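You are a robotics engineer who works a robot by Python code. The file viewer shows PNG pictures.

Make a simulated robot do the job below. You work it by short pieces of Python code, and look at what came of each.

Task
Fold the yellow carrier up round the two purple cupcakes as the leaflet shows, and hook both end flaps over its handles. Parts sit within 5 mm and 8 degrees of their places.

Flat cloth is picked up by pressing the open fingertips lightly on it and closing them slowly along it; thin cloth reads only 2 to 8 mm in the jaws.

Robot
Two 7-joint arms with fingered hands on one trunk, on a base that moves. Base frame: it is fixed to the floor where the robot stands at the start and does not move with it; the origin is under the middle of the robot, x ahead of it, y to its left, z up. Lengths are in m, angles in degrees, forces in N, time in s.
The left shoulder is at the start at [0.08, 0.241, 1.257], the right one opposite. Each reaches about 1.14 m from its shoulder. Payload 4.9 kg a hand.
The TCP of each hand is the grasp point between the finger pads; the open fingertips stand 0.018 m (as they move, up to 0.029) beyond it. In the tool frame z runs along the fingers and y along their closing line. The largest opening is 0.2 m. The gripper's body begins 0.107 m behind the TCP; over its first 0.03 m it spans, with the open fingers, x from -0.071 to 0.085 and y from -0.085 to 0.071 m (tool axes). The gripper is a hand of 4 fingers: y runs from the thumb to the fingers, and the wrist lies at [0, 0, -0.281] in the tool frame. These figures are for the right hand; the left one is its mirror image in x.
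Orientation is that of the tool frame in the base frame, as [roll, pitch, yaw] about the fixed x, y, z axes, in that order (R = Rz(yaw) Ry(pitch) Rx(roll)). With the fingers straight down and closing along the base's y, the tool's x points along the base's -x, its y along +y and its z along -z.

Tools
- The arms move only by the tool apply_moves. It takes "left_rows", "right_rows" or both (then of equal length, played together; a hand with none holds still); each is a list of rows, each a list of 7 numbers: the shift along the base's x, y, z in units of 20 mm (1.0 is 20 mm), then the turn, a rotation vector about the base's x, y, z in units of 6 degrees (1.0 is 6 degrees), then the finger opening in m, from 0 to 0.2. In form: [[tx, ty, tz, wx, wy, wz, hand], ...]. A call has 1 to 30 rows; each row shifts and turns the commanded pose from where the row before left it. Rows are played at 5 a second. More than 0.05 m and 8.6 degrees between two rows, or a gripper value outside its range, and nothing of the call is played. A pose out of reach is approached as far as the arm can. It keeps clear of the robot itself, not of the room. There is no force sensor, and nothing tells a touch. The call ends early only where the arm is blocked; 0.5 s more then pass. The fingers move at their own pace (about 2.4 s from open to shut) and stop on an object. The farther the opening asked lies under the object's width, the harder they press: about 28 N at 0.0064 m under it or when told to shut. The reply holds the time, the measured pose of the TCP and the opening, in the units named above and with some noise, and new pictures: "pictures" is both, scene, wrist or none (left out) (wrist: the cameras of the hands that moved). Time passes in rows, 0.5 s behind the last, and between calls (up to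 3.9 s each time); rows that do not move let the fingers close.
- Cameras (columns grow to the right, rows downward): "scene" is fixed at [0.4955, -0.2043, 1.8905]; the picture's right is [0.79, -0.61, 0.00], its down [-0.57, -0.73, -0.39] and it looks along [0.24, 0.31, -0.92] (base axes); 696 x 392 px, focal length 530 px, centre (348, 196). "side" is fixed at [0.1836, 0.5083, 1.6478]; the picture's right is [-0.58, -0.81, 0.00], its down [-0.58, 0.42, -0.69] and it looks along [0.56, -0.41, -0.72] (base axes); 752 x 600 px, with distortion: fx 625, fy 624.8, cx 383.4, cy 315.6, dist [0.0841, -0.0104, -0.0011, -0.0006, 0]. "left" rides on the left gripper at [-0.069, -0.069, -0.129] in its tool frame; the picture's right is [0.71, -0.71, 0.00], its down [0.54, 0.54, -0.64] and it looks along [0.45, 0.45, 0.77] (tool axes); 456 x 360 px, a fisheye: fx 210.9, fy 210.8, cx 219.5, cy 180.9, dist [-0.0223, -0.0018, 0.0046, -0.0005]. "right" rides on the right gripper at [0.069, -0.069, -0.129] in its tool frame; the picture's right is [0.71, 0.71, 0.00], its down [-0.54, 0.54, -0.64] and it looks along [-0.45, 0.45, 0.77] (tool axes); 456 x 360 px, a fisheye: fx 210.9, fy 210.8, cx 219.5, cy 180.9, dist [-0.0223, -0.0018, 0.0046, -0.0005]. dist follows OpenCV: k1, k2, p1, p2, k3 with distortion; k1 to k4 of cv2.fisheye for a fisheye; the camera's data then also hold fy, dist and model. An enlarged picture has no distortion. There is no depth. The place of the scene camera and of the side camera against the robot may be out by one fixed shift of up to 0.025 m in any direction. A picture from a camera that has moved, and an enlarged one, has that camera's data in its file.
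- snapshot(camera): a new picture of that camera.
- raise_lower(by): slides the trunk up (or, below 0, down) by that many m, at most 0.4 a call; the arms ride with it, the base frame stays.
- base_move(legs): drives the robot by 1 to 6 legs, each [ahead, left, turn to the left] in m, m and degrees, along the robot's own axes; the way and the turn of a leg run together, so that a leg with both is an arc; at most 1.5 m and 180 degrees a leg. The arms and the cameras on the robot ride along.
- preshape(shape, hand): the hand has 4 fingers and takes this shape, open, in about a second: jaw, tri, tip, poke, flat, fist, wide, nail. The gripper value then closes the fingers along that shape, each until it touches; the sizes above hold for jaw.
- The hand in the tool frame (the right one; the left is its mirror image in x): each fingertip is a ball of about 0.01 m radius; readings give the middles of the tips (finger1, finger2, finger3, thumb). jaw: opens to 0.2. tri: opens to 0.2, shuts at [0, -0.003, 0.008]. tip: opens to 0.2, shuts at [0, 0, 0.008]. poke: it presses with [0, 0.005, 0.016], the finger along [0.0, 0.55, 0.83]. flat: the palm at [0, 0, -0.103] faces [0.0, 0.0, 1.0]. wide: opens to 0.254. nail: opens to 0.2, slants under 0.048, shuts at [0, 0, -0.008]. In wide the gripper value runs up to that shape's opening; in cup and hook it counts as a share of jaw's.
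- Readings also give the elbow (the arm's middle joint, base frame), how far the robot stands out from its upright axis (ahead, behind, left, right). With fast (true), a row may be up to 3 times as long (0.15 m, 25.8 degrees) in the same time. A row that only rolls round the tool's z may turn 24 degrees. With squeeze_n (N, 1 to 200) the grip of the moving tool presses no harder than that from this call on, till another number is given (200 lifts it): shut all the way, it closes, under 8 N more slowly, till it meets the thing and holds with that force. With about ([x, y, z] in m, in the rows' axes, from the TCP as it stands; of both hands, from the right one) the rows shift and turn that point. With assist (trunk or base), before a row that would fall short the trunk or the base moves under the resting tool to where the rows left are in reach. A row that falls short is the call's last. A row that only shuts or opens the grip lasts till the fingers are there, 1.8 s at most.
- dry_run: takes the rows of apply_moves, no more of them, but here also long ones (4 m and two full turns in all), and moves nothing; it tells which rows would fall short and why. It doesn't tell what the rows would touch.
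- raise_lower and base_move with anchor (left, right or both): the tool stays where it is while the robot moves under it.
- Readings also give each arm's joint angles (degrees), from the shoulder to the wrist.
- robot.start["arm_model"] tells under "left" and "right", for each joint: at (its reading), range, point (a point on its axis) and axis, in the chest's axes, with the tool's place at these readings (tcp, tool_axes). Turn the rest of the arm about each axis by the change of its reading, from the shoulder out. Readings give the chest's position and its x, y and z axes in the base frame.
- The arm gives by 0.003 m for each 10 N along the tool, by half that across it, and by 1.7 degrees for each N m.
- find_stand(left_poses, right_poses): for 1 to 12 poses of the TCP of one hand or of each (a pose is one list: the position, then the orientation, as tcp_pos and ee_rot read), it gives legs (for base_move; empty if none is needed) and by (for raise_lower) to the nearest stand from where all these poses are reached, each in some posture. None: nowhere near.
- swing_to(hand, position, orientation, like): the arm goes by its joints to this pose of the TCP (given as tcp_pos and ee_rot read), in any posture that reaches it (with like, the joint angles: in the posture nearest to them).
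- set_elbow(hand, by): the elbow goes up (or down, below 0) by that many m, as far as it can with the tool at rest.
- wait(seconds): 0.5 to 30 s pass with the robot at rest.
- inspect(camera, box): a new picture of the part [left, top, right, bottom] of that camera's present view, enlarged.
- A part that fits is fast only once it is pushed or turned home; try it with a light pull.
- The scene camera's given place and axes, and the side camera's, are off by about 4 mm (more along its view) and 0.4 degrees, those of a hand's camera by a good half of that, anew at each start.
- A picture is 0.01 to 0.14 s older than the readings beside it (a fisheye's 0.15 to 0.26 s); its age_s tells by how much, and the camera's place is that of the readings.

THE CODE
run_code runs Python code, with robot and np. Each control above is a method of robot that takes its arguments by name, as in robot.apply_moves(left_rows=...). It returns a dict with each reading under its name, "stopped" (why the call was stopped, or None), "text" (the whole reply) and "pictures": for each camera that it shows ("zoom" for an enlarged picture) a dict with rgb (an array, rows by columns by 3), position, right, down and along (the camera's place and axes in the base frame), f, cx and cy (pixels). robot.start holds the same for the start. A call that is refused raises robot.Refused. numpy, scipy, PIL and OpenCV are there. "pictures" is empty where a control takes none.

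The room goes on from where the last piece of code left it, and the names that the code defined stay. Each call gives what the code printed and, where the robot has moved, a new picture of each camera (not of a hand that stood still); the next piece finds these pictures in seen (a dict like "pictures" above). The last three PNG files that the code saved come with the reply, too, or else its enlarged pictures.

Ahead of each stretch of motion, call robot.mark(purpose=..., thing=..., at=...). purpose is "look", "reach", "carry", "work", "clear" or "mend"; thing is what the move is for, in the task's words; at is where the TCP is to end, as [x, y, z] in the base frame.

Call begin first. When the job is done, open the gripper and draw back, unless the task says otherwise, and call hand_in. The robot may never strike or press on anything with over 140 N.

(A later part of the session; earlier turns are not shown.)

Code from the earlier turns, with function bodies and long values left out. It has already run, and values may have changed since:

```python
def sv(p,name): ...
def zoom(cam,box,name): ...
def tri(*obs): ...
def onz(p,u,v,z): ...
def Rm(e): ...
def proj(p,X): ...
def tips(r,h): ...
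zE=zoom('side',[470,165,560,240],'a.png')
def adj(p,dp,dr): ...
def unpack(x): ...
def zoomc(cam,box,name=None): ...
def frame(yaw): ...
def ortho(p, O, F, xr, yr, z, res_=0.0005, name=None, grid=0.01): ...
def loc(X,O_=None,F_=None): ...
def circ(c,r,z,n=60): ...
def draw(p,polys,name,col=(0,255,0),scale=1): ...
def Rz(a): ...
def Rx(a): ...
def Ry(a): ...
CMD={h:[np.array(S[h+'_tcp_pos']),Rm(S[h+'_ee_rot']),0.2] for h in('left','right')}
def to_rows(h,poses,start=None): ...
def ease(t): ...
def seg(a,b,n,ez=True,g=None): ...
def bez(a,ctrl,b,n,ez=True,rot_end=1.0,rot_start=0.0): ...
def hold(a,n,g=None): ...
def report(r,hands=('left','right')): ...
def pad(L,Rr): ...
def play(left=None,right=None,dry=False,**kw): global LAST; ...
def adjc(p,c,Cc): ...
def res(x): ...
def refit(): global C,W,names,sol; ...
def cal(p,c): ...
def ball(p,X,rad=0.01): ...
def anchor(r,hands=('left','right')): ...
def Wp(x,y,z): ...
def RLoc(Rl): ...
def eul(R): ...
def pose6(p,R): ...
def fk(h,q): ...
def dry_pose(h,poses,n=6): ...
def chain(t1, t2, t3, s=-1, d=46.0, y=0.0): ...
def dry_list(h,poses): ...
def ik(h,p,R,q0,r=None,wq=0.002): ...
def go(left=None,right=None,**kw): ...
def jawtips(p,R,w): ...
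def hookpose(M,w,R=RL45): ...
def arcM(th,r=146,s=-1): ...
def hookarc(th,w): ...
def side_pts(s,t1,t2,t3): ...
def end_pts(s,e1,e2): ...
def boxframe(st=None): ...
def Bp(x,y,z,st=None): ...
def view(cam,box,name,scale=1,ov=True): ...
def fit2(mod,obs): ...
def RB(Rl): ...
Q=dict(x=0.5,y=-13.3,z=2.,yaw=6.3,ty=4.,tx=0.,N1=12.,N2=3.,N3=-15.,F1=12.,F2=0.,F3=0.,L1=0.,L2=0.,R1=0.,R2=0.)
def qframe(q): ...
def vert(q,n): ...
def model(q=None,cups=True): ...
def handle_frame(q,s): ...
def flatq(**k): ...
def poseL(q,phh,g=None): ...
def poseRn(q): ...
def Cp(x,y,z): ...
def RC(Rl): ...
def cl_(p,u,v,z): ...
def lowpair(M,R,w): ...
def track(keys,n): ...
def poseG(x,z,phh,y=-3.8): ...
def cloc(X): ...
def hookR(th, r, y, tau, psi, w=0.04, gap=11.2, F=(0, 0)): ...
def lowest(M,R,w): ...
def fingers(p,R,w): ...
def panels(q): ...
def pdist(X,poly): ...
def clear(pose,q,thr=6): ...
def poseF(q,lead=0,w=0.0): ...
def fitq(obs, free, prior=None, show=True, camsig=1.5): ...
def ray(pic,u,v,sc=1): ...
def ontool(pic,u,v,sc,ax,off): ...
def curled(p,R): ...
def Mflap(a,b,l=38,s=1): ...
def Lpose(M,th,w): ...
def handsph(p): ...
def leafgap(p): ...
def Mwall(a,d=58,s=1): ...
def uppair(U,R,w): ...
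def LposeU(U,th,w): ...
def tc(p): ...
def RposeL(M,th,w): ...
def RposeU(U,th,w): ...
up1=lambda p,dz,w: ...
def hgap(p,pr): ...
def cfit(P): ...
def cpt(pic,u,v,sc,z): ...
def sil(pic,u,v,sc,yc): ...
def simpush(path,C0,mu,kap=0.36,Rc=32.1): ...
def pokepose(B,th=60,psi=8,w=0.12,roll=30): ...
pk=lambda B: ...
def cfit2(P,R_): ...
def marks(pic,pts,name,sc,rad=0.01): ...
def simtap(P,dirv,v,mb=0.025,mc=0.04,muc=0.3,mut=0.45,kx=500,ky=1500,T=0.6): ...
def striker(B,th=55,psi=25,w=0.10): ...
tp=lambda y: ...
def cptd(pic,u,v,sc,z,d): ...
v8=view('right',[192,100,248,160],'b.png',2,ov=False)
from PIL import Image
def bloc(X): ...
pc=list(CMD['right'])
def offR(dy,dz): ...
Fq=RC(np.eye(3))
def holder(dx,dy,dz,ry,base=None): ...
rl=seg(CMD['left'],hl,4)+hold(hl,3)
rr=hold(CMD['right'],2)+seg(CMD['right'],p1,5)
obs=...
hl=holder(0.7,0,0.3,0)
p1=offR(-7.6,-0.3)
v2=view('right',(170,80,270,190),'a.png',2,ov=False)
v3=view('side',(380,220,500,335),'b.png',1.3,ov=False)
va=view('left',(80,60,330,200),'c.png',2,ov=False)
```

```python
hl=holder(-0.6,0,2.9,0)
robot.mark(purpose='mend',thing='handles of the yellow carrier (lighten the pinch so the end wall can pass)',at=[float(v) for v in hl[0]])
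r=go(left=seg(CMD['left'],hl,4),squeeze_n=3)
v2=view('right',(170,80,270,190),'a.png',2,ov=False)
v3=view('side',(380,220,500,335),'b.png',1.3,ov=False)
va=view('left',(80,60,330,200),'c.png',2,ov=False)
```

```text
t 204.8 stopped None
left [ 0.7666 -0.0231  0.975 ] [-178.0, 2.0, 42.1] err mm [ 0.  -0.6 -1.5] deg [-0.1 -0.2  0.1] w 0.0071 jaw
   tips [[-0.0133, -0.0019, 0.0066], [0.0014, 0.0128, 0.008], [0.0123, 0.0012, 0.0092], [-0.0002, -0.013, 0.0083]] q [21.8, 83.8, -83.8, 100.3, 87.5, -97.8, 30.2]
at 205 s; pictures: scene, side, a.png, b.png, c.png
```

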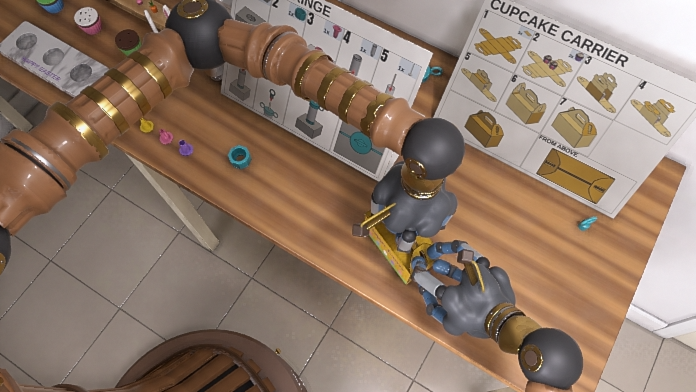

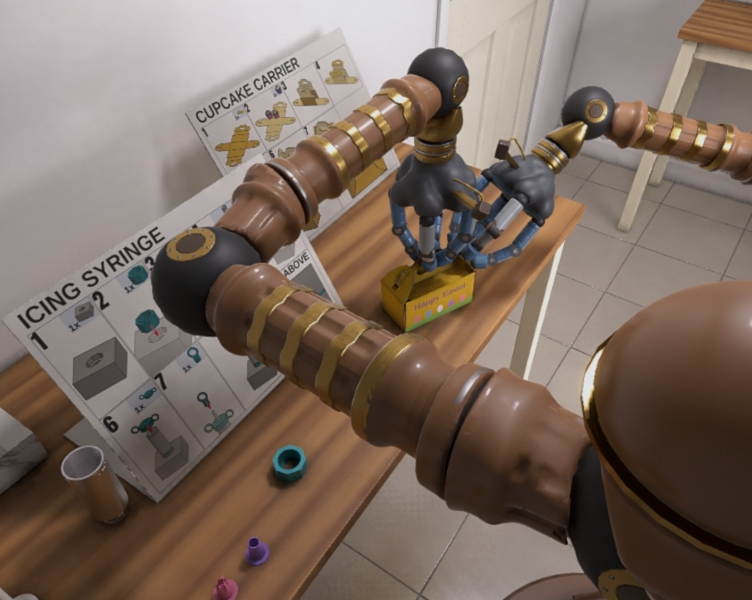

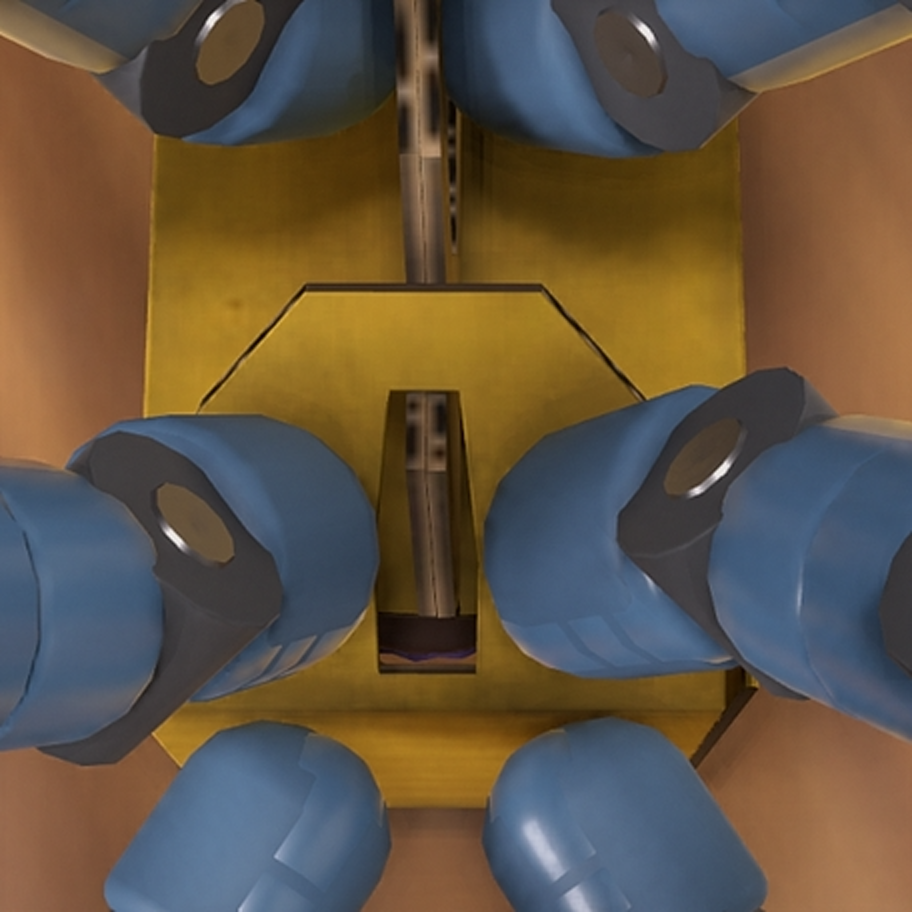

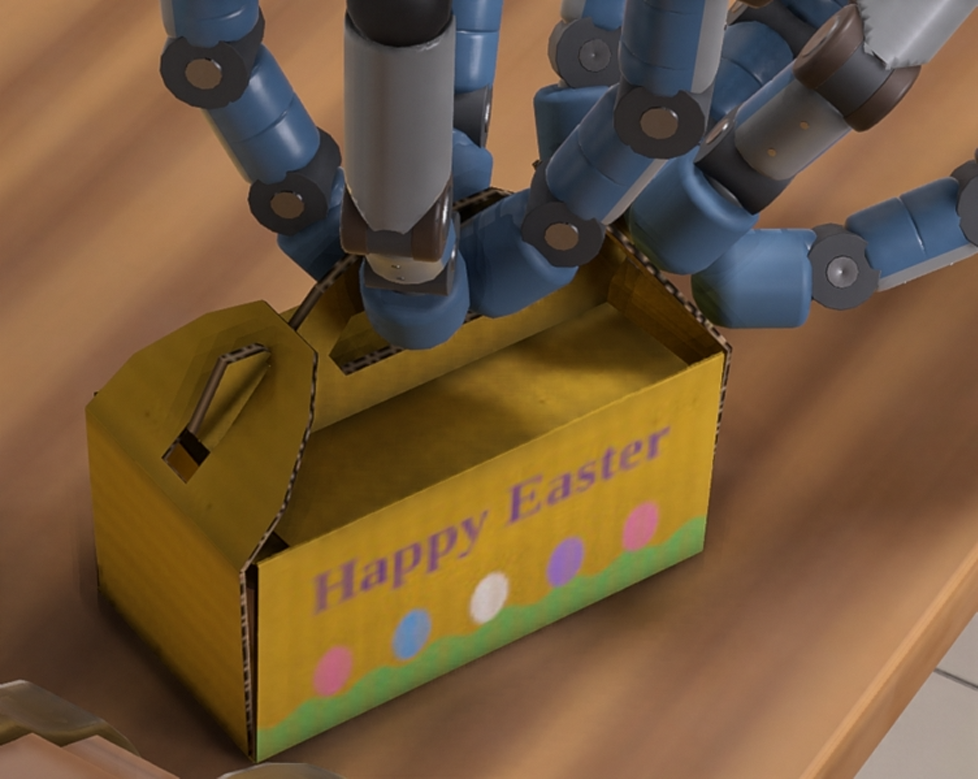

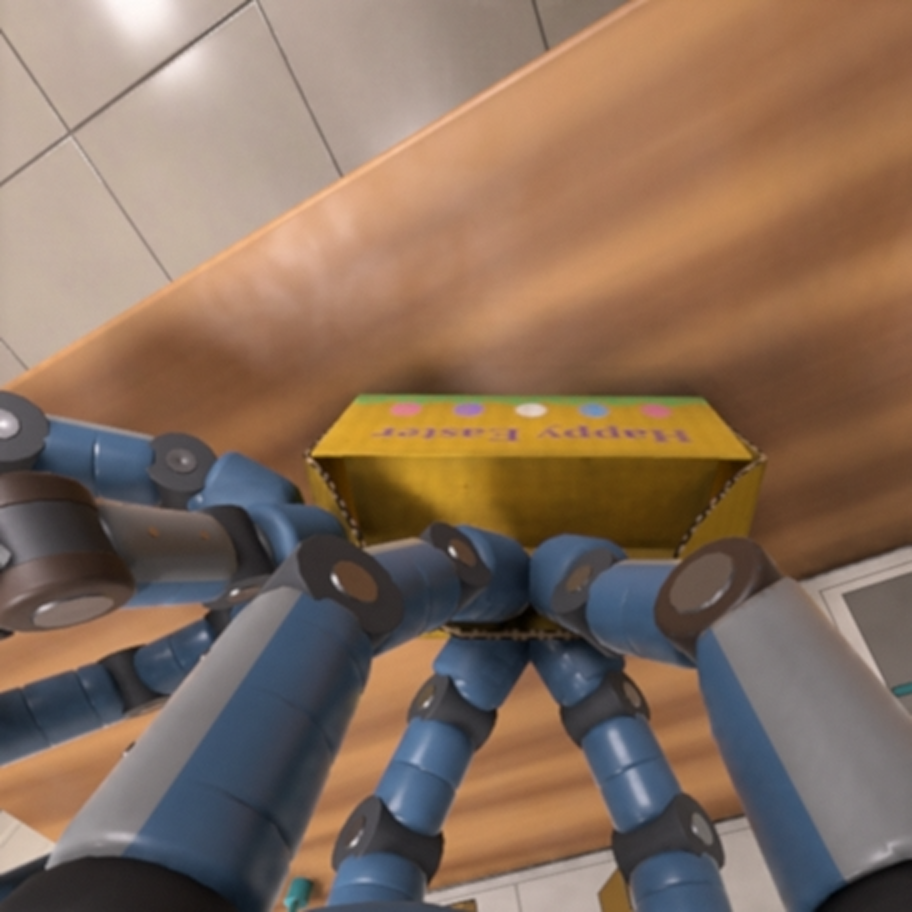

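```python
p1=offR(-14.4,4.0)
robot.mark(purpose='work',thing='right end flap of the yellow carrier (try whether it has caught)',at=[float(v) for v in p1[0]])
r=go(right=seg(CMD['right'],p1,5))
v2=view('right',(170,65,270,175),'a.png',2,ov=False)
v3=view('side',(380,220,500,335),'b.png',1.3,ov=False)
va=view('left',(80,60,330,200),'c.png',2,ov=False)
```

```text
t 206.1 stopped None
right [ 0.7617 -0.1123  0.9548] [-139.6, -32.9, 29.2] err mm [-0.7  0.5  0.8] deg [0.3 0.  0. ] w 0.0252 jaw
   tips [[0.0217, 0.0008, 0.0084], [0.0007, 0.0216, 0.0085], [-0.0227, 0.0, 0.0083], [-0.0003, -0.0217, 0.0081]] q [64.7, 64.2, -86.5, 113.1, 101.2, -65.1, 89.5]
at 206 s; pictures: scene, right, side, a.png, b.png, c.png
```

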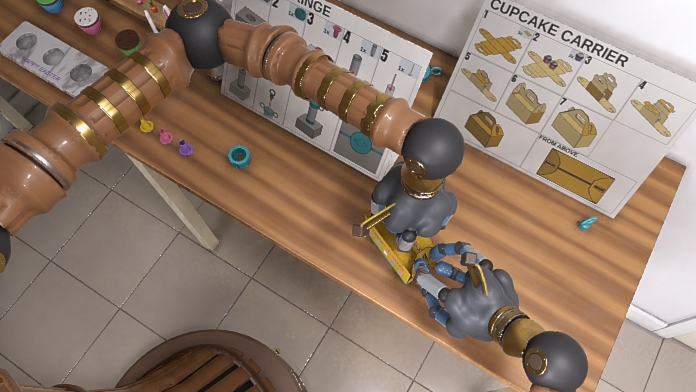

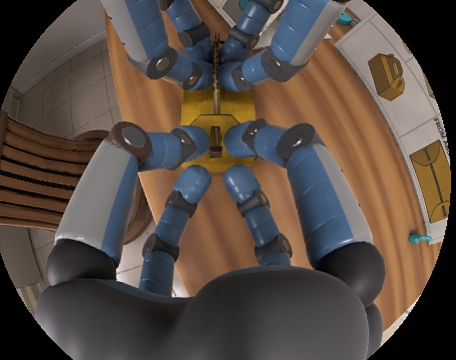

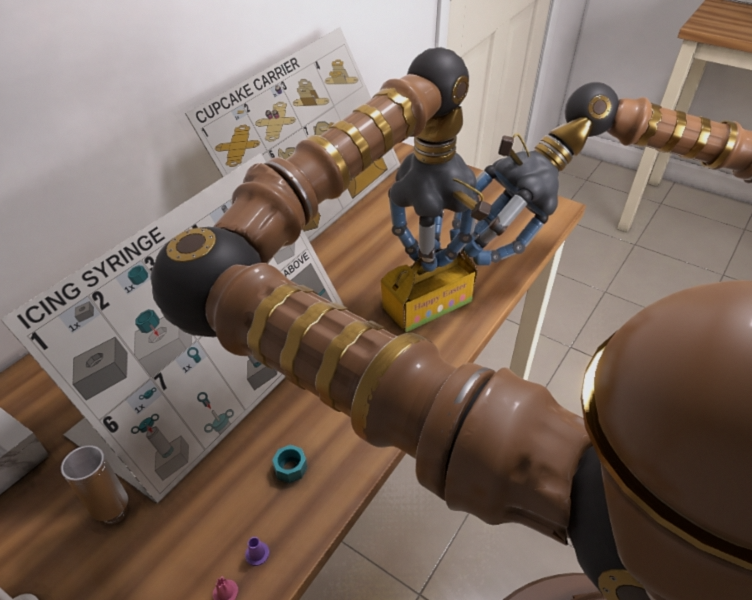

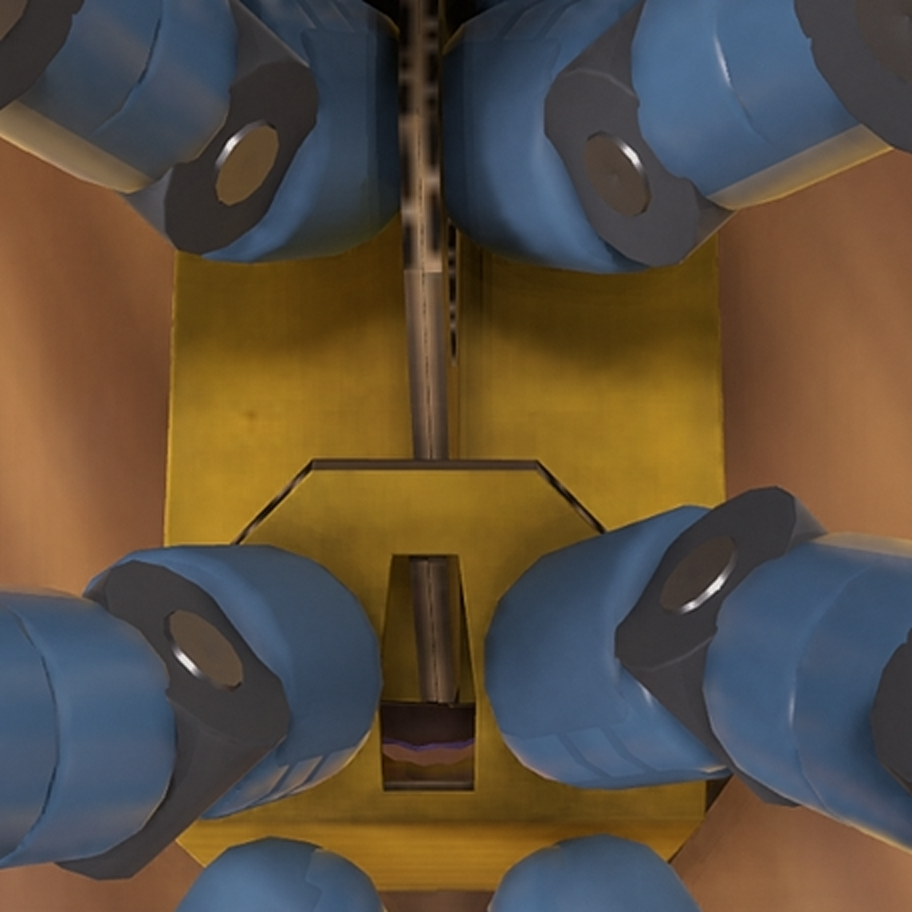

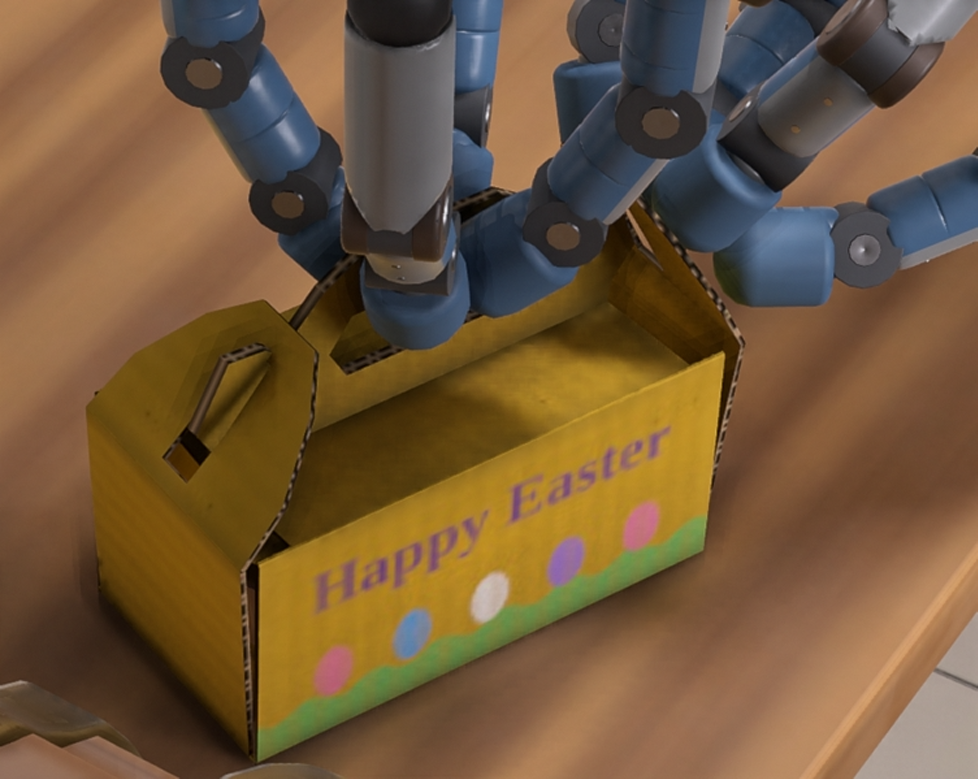

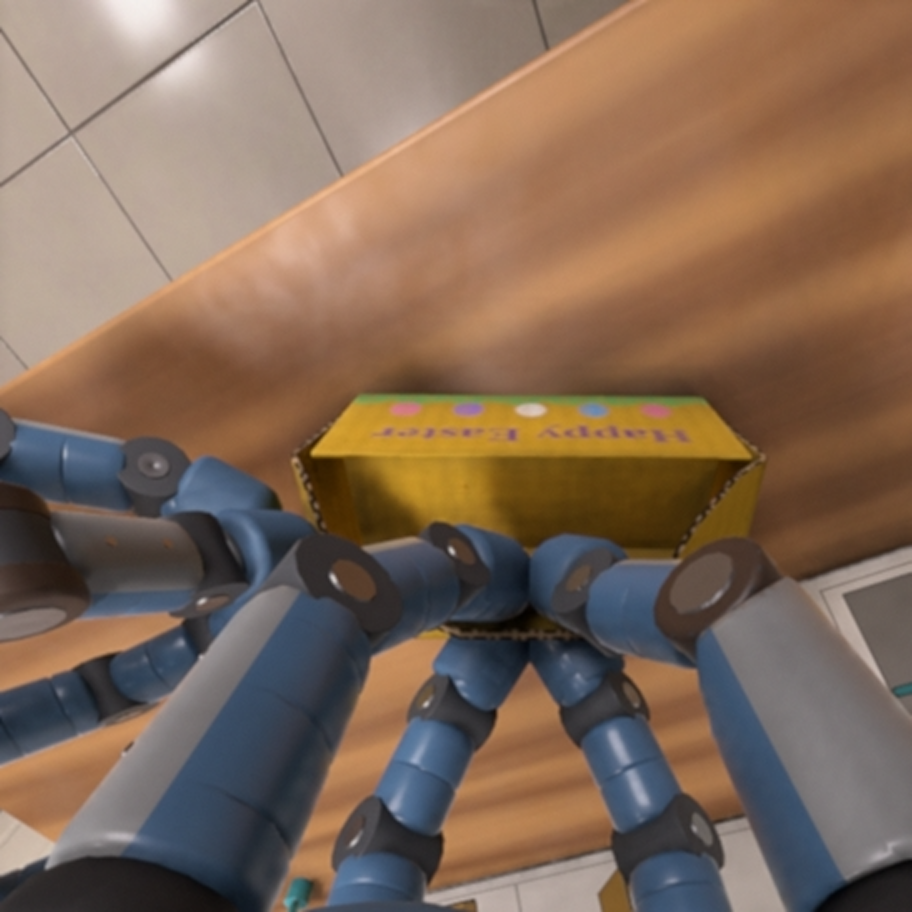

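```python
z=robot.inspect(camera='scene',box=[455,70,545,150])['pictures']['zoom'];Image.fromarray(z['rgb']).resize((1218,686),Image.BICUBIC).save('a.png')
z=robot.inspect(camera='scene',box=[535,95,625,210])['pictures']['zoom'];Image.fromarray(z['rgb']).resize((1218,686),Image.BICUBIC).save('b.png')
pics={k:v for k,v in globals().items() if isinstance(v,dict) and 'rgb' in v}
print({k:v['rgb'].shape[:2] for k,v in pics.items()})
import cv2
th=[]
for k,v in pics.items():
    im=cv2.resize(v['rgb'],(160,140)).copy();cv2.putText(im,k,(3,16),cv2.FONT_HERSHEY_SIMPLEX,0.55,(255,255,255),2);th.append(im)
while len(th)%9: th.append(np.zeros_like(th[0]))
Image.fromarray(np.vstack([np.hstack(th[i:i+9]) for i in range(0,len(th),9)])).save('c.png')
```

```text
{'z1': (456, 456), 'z2': (392, 696), 'z3': (599, 752), 'zR': (456, 456), 'zS1': (392, 696), 'zS2': (392, 696), 'zA': (599, 752), 'zB': (599, 752), 'zC': (392, 696), 'zL': (456, 456), 'zD': (599, 752), 'zR2': (456, 456), 'zE': (599, 752), 'zF': (392, 696), 'zG': (392, 696), 'zS3': (392, 696), 'sc': (392, 696), 'sd_': (600, 752), 'zz': (599, 752), 'zGc': (392, 696), 'hr': (456, 456), 'hs': (599, 752), 'hs2': (599, 752), 'hs3': (392, 696), 'hc': (392, 696), 'va': (456, 456), 'vb': (392, 696), 'vc': (456, 456), 'vr': (456, 456), 'vl': (456, 456), 'vs': (599, 752), 'z': (392, 696), 'vr2': (456, 456), 'v1': (456, 456), 'v2': (456, 456), 'v3': (599, 752), 'v4': (456, 456), 'v5': (456, 456), 'v6': (599, 752), 'v7': (599, 752), 'v8': (456, 456), 's_side': (600, 752), 's_r': (360, 456), 's_l': (360, 456), 'z4': (456, 456)}
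at 206 s; pictures: a.png, b.png, c.png
```

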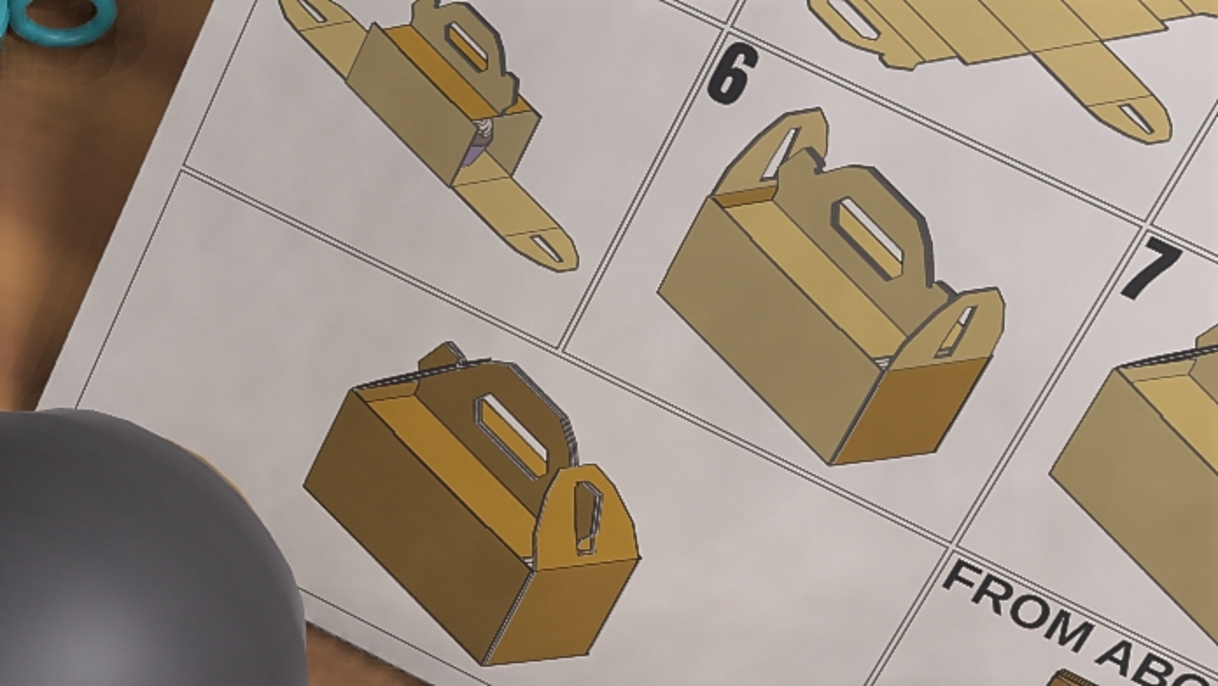

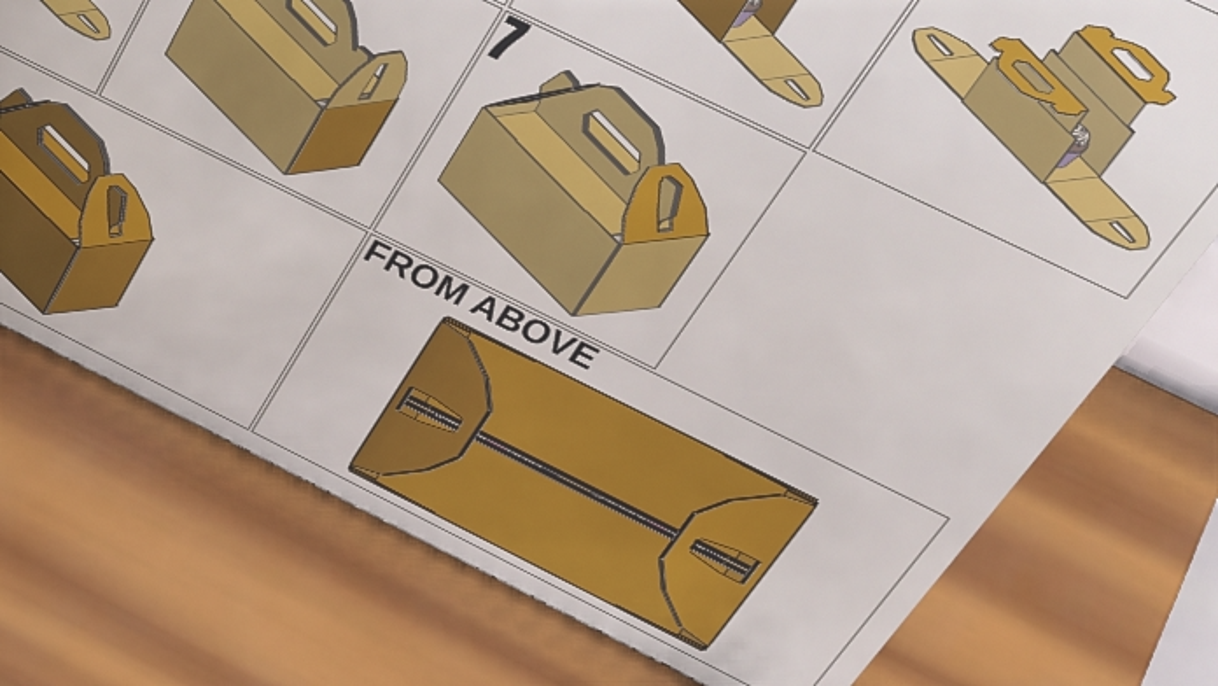

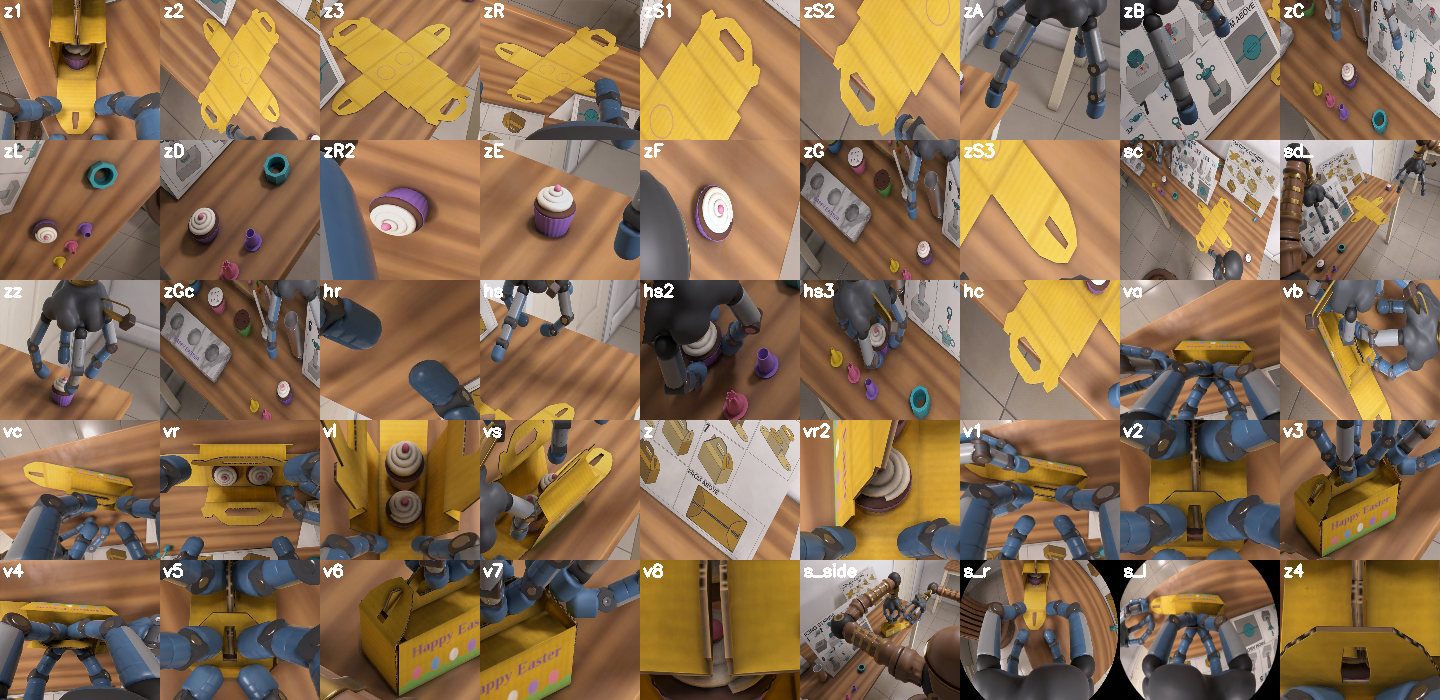

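```python
Image.fromarray(zE['rgb']).resize((1128,898),Image.BICUBIC).save('a.png')
Image.fromarray(v8['rgb']).resize((912,912),Image.BICUBIC).save('b.png')
print({k:zE[k] for k in zE if k!='rgb'})
print(robot.start['arm_model']['left'] if False else [ (j.get('range')) for j in robot.start['arm_model']['left']['joints']] if isinstance(robot.start['arm_model']['left'],dict) and 'joints' in robot.start['arm_model']['left'] else str(robot.start['arm_model']['left'])[:1500])
```

```text
{'position': array([0.1836, 0.5083, 1.6478]), 'right': array([-0.5845, -0.8114,  0.    ]), 'down': array([-0.5835,  0.4203, -0.6949]), 'along': array([ 0.5639, -0.4062, -0.7191]), 'f': 5015.9, 'cx': -672.8, 'cy': 1200.6, 'age_s': 0.12}
{'at': [54.39, 85.12, -64.52, 91.6, 85.2, -115.35, 124.99], 'range': [[-107.0, 107.0], [-66.0, 124.0], [-147.0, 147.0], [2.0, 147.0], [-164.0, 164.0], [-115.0, 115.0], [-172.0, 172.0]], 'point': [[0.0733, 0.2404, 0.1109], [0.0739, 0.2404, 0.0006], [0.1518, 0.3491, -0.0104], [0.3647, 0.5822, -0.0181], [0.4869, 0.5466, 0.0363], [0.6936, 0.4011, 0.1582], [0.6943, 0.4011, 0.0882]], 'axis': [[-0.0049, -0.0004, 1.0], [0.813, -0.5823, 0.0037], [-0.5806, -0.8101, 0.0819], [0.3094, -0.3126, -0.8981], [-0.7366, 0.5185, -0.4343], [-0.5734, -0.8193, -0.0055], [-0.0087, -0.0007, 1.0]], 'slides': [False, False, False, False, False, False, False], 'tcp': [0.6961, 0.4013, -0.1225], 'tool_axes': [[-1.0, -0.0001, -0.0087], [-0.0001, 1.0, 0.0007], [0.0087, 0.0007, -1.0]]}
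at 206 s; pictures: a.png, b.png
```

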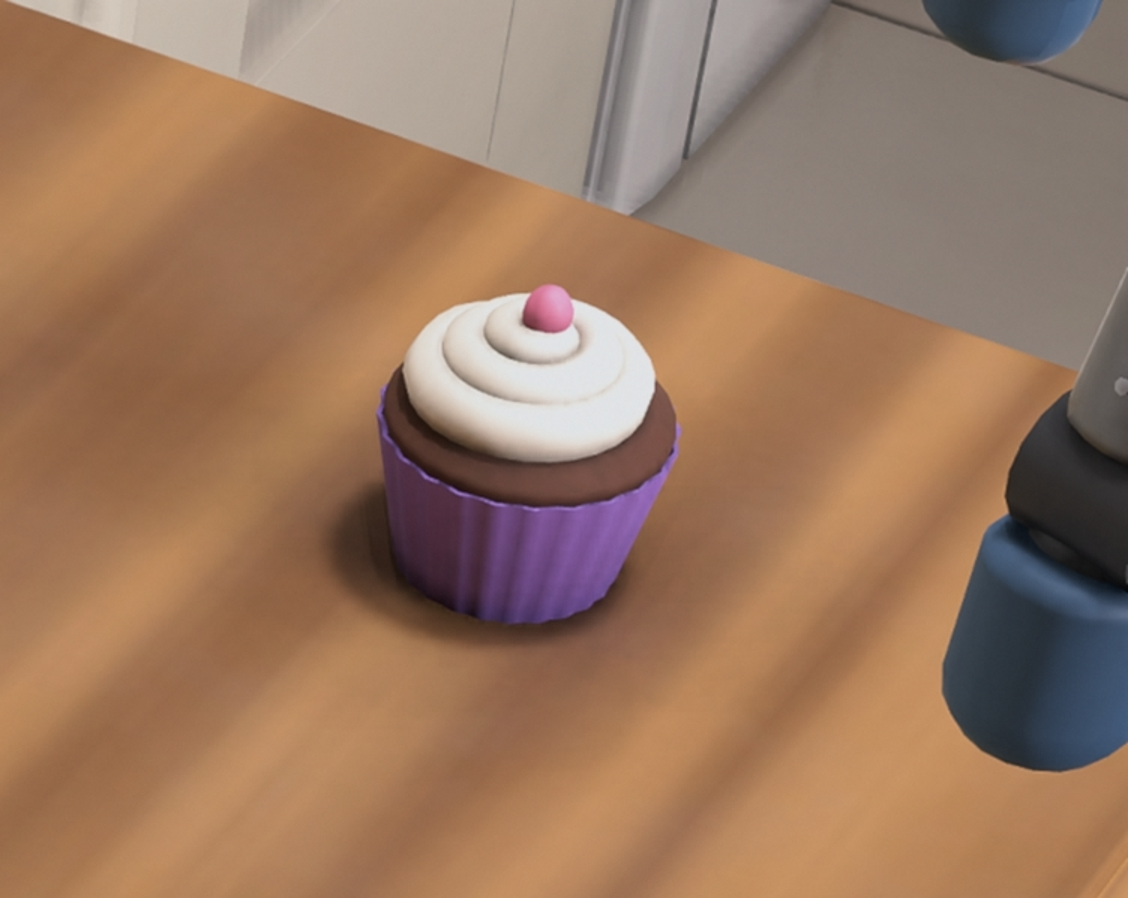

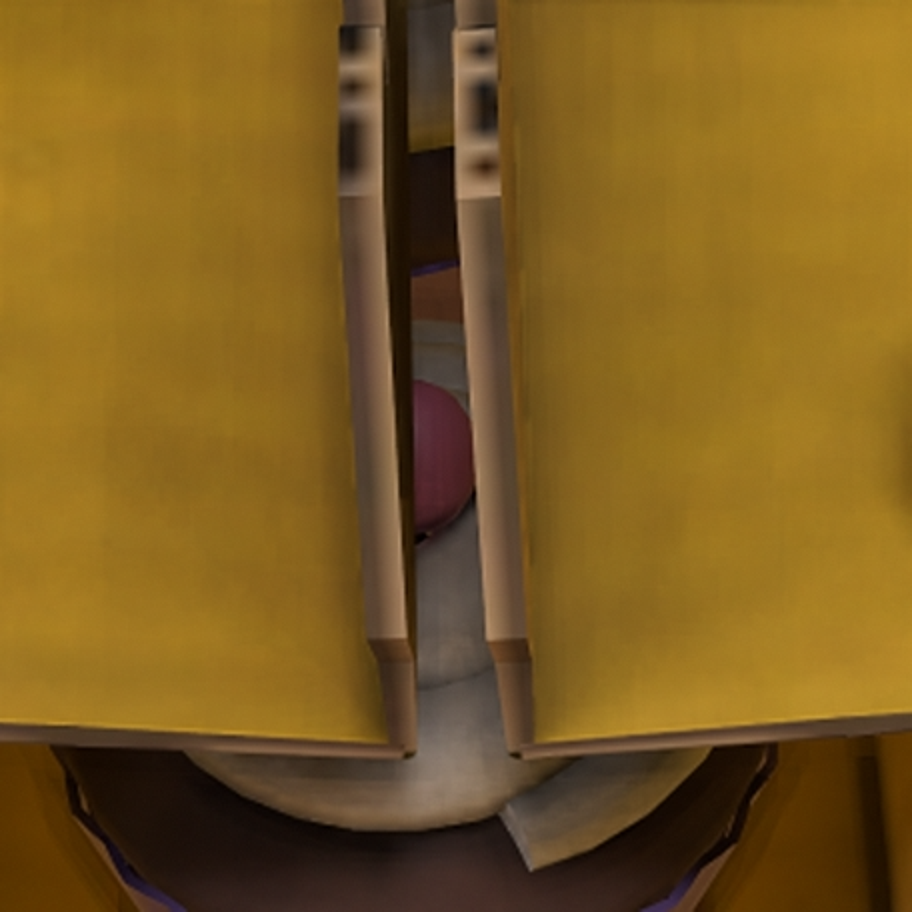

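```python
def offR(dy,dz,dx=0): return [pc[0]+Fq@np.array([dx,dy,dz])/1000,pc[1],0.024]
p1=offR(-7.6,-0.3,-0.8)
hl=holder(-0.8,0,0,0);hl[2]=0.018
rr=seg(CMD['right'],p1,5)+hold(p1,2)
rl=hold(CMD['left'],5)+seg(CMD['left'],hl,2)
robot.mark(purpose='mend',thing='right end flap and handles of the yellow carrier (free the near wall)',at=[float(v) for v in p1[0]])
r=go(left=rl,right=rr)
v2=view('right',(160,80,280,190),'a.png',2,ov=False)
v3=view('side',(380,220,500,335),'b.png',1.3,ov=False)
va=view('left',(80,60,330,200),'c.png',2,ov=False)
```

```text
t 208.8 stopped None
left [ 0.7658 -0.0233  0.9736] [-178.0, 2.0, 42.1] err mm [ 0.  -0.9 -2.9] deg [-0.1 -0.2  0.1] w 0.0161 jaw
   tips [[-0.0199, -0.0002, 0.0078], [0.0001, 0.0172, 0.0088], [0.0187, -0.0004, 0.0099], [0.0003, -0.0186, 0.0077]] q [21.9, 83.7, -83.8, 100.4, 87.4, -97.8, 30.2]
right [ 0.7603 -0.1056  0.9512] [-139.6, -32.9, 29.2] err mm [-1.8  0.4  1.5] deg [0.3 0.  0. ] w 0.0248 jaw
   tips [[0.0208, 0.0009, 0.0083], [0.0007, 0.0216, 0.0085], [-0.0227, 0.0, 0.0083], [-0.0003, -0.0217, 0.0081]] q [64.1, 63.9, -86.8, 113.2, 100.4, -64.6, 90.0]
at 209 s; pictures: scene, right, left, side, a.png, b.png, c.png
```

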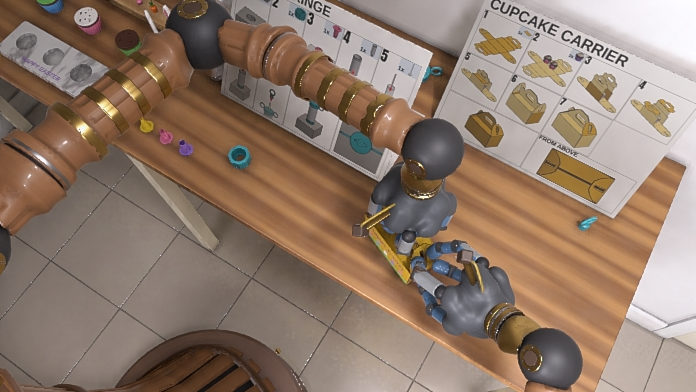

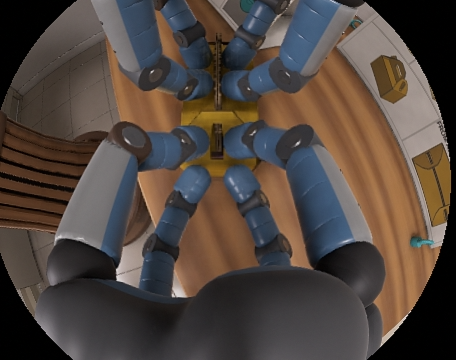

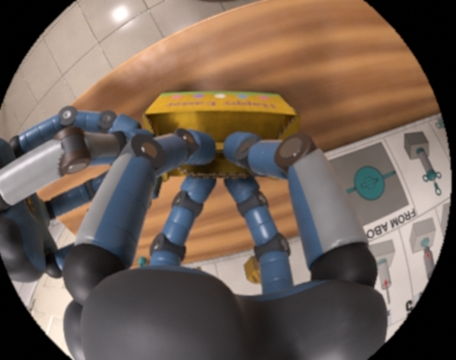

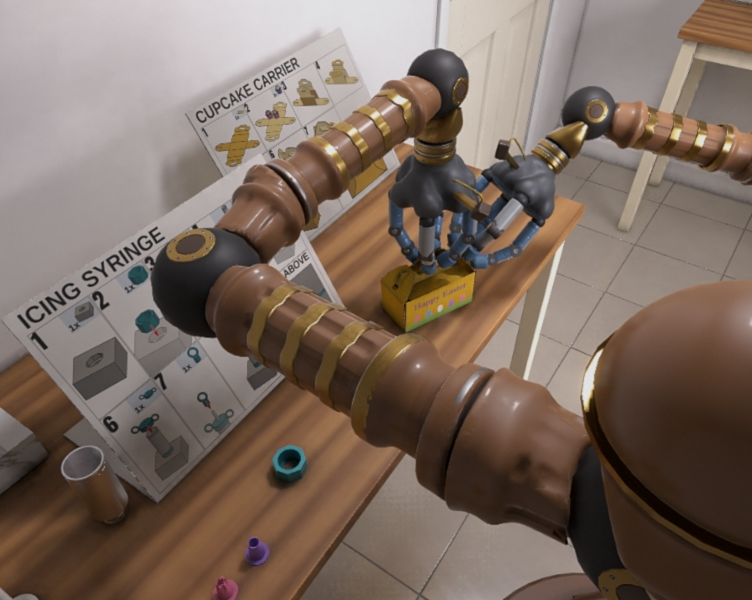

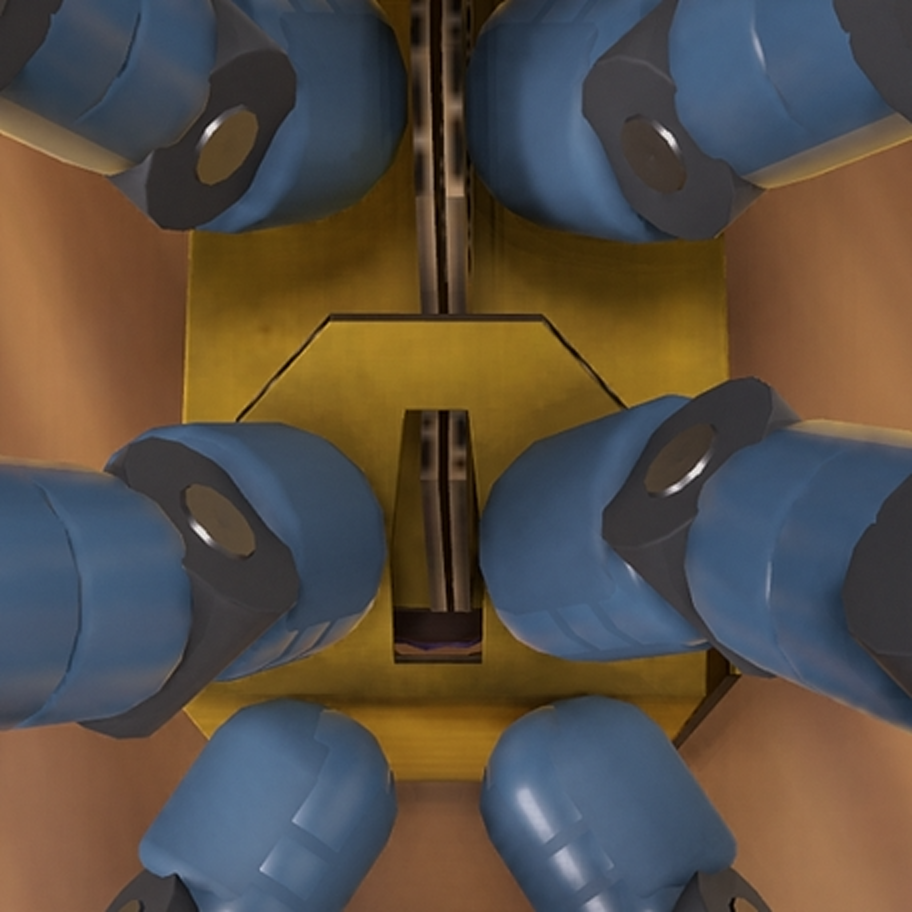

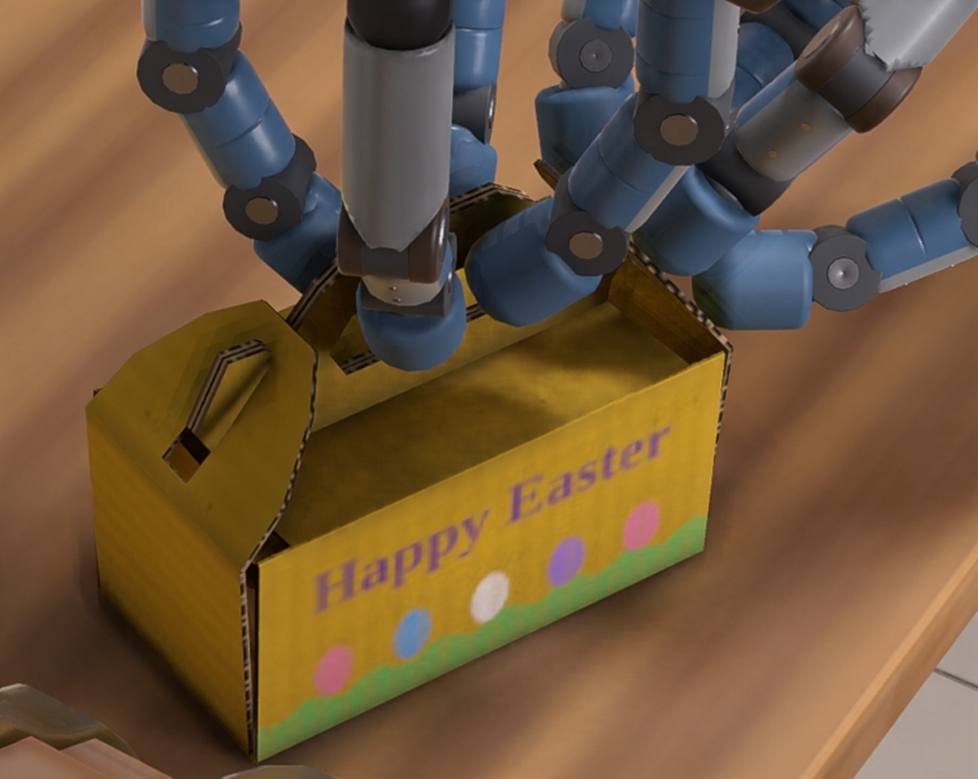

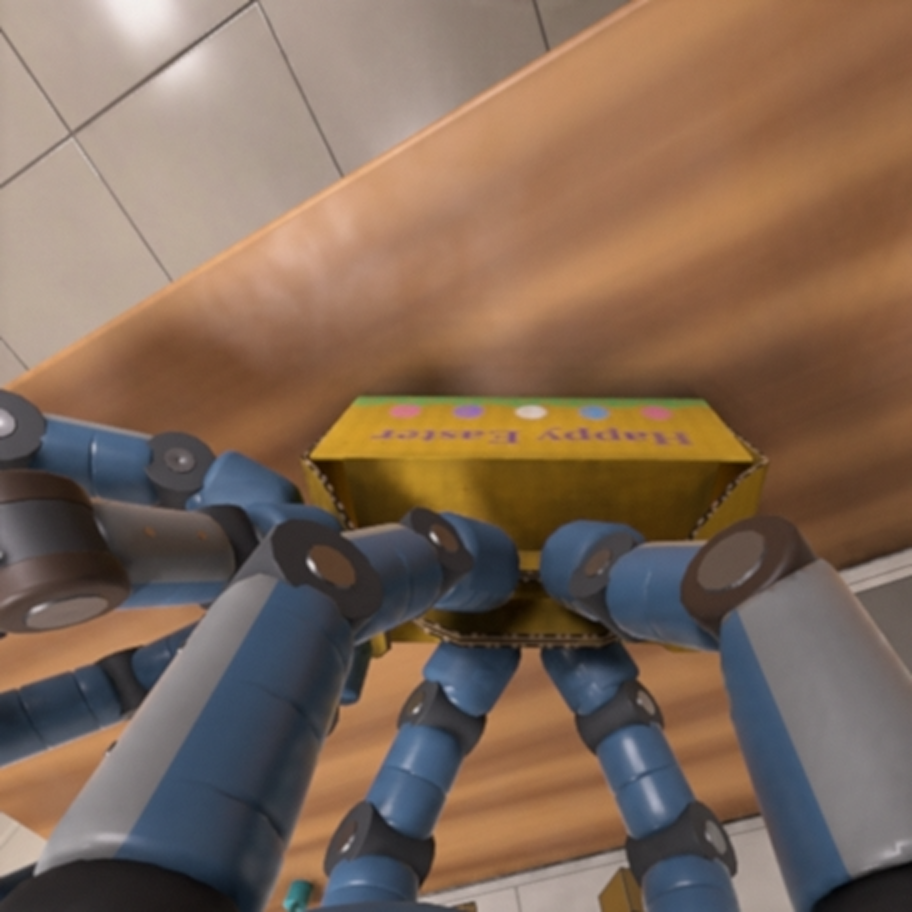

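```python
sc=2
obs=[(va,2,{'NA-':(357,398),'NA+':(703,400),'NB-':(312,460),'NB+':(752,462)}),
(v3,1.3,{'NA-':(703,548),'NB-':(724,352),'NB+':(258,563),'NA+':(258,761),'RB-':(731,350),'NC-':(609,302),'Nb-':(690,365)}),
(v2,2,{'FB-':(736,674),'RT-':(331,317),'RT+':(543,318),'RO-':(405,409),'RO+':(468,409),'Ro-':(394,662),'Ro+':(482,662),'NE-':(430,480),'FE-':(458,480),'Ne-':(438,611),'Fe-':(462,611),'Ns-':(425,195),'Fs-':(456,196)})]
sh=fitq(obs,['x','y','z','yaw','tx','ty','N1','N2','N3','F1','F2','F3','R1','R2'],prior={'z':(0.0,0.5),'ty':(0,0.5),'tx':(0,0.5)})
for n in ['RB-','RB+','RT-','RO-','RO+','NC-','FC-','NE-','FE-','Nr-','Nn-','NT-','FT-','NB-','FB-']: print(n,bloc(vert(Q,n)).round(1))
print('holder',cloc(CMD['left'][0]),[cloc(t).round(1) for t in jawtips(*CMD['left'])])
print('pusher',[cloc(t).round(1) for t in jawtips(*CMD['right'])])
pfin=offR(0,-0.5,-0.8)
for w in (0.026,0.03):
  for dy in (0,4):
    h=holder(1.5,dy,-33,0);h[2]=w
    print(w,dy,[cloc(t).round(0) for t in jawtips(*h)][:2],clear(h,Q,9),'hgap',hgap(h,CMD['right']).round(0),hgap(h,pfin).round(0))
# first free state: where were the creases relative to the cupcake?
p=v8
for nm,(u,v),z in (('NC',(400,752),61.8),('FC',(517,752),61.8),('NE',(361,196),99.3),('FE',(478,196),99.3),('rimL',(62,760),28),('rimR',(775,760),28),('cherry',(397,460),50.5)):
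    print(nm,cpt(p,u,v,2,z).round(1))
```

```text
{'x': -32.3, 'y': -0.5, 'z': 0.1, 'yaw': -11.6, 'ty': 0.2, 'tx': -0.1, 'N1': 92.2, 'N2': 94.5, 'N3': 99.8, 'F1': 87.8, 'F2': 98.6, 'F3': 94.1, 'L1': 87.7, 'L2': 44.2, 'R1': 88.0, 'R2': 37.2}
  shift [-0.8  0.3  0.2] res {'NA-': [0.6, -0.1], 'NA+': [-0.2, 0.4], 'NB-': [-0.7, -0.5], 'NB+': [0.3, 0.1]}
  shift [0.1 0.3 0.2] res {'NA-': [0.0, -0.0], 'NB-': [-0.4, -0.3], 'NB+': [0.1, 0.4], 'NA+': [0.0, 0.3], 'RB-': [0.8, -0.2], 'NC-': [-1.2, -0.3], 'Nb-': [0.2, 0.1]}
  shift [ 0.6 -0.6 -1. ] res {'FB-': [-0.1, 0.1], 'RT-': [0.0, 0.3], 'RT+': [-0.1, 0.2], 'RO-': [0.3, -0.2], 'RO+': [-0.2, -0.2], 'Ro-': [0.0, -0.3], 'Ro+': [-0.1, -0.3], 'NE-': [0.0, 0.4], 'FE-': [0.1, 0.3], 'Ne-': [0.3, 0.0], 'Fe-': [0.2, -0.0], 'Ns-': [-0.1, 0.1], 'Fs-': [-0.1, -0.2]}
RB- [-34.5 -72.9  65.7]
RB+ [ 34.5 -72.9  65.7]
RT- [-11.  -43.5 107.3]
RO- [ -3.2 -49.2  99.2]
RO+ [  3.2 -49.2  99.2]
NC- [  1.3 -60.   61.6]
FC- [  3.8 -60.   61.8]
NE- [ -0.7 -58.   99. ]
FE- [  2.3 -58.   99.3]
Nr- [ -0.7 -47.5  98.5]
Nn- [ -0.4 -44.5  93. ]
NT- [ -1.7 -20.  117.5]
FT- [  1.6 -20.  117.7]
NB- [-33.4 -70.   65.7]
FB- [ 38.6 -70.   65.6]
holder [ -0.0759   0.7153 115.389 ] [array([ 12.8,  14.2, 106.7]), array([ 13. , -12.6, 106.7]), array([-13.8, -12.8, 108.1]), array([-14. ,  14.1, 108.1])]
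pusher [array([ 16.8, -66.8,  95.4]), array([ 16.8, -86.8,  71.6]), array([-14.3, -86.8,  71.6]), array([-14.3, -66.8,  95.4])]
0.026 0 [array([17., 17., 74.]), array([ 17., -15.,  74.])] finger z 65 body z 187 f0.0-Nroof 9, f0.0-Nhand 5, f0.0-Froof -0, f0.0-Fhand 3, f0.6-Lflap 8, f1.0-Nroof 9, f1.0-Nhand 6, f1.0-Froof -1, f1.0-Fhand 3, f2.0-Nroof 1, f2.0-Nhand 5, f2.0-Fhand 8, f3.0-Nroof 1, f3.0-Nhand 5, f3.0-Fhand 8, f3.6-Lflap 7 hgap 11.0 4.0
0.026 4 [array([17., 21., 74.]), array([ 17., -11.,  74.])] finger z 65 body z 187 f0.0-Nroof 9, f0.0-Nhand 5, f0.0-Froof -0, f0.0-Fhand 3, f0.6-Lflap 5, f1.0-Nhand 6, f1.0-Froof -1, f1.0-Fhand 3, f2.0-Nroof 1, f2.0-Nhand 5, f2.0-Fhand 8, f3.0-Nroof 1, f3.0-Nhand 5, f3.0-Fhand 8, f3.6-Lflap 3 hgap 15.0 8.0
0.03 0 [array([19., 18., 73.]), array([ 19., -17.,  73.])] finger z 64 body z 187 f0.0-Nhand 7, f0.0-Froof -1, f0.0-Fhand 4, f0.6-Lflap 8, f1.0-Nhand 7, f1.0-Froof -1, f1.0-Fhand 4, f2.0-Nwall 8, f2.0-Nroof 1, f2.0-Nhand 7, f3.0-Nwall 8, f3.0-Nroof 1, f3.0-Nhand 7, f3.6-Lflap 6 hgap 11.0 4.0
0.03 4 [array([19., 22., 73.]), array([ 19., -13.,  73.])] finger z 64 body z 187 f0.0-Nhand 7, f0.0-Froof -1, f0.0-Fhand 4, f0.6-Lflap 5, f1.0-Nhand 7, f1.0-Froof -1, f1.0-Fhand 4, f2.0-Nwall 8, f2.0-Nroof 1, f2.0-Nhand 7, f3.0-Nwall 8, f3.0-Nroof 1, f3.0-Nhand 7, f3.6-Lflap 3 hgap 14.0 7.0
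NC [ -1.  -56.1  61.8]
FC [  5.3 -56.2  61.8]
NE [ -2.1 -53.6  99.3]
FE [  2.9 -53.6  99.3]
rimL [-24.1 -33.1  28. ]
rimR [ 23.9 -33.6  28. ]
cherry [ -1.2 -26.7  50.5]
at 209 s; pictures: none, as the robot has not moved
```

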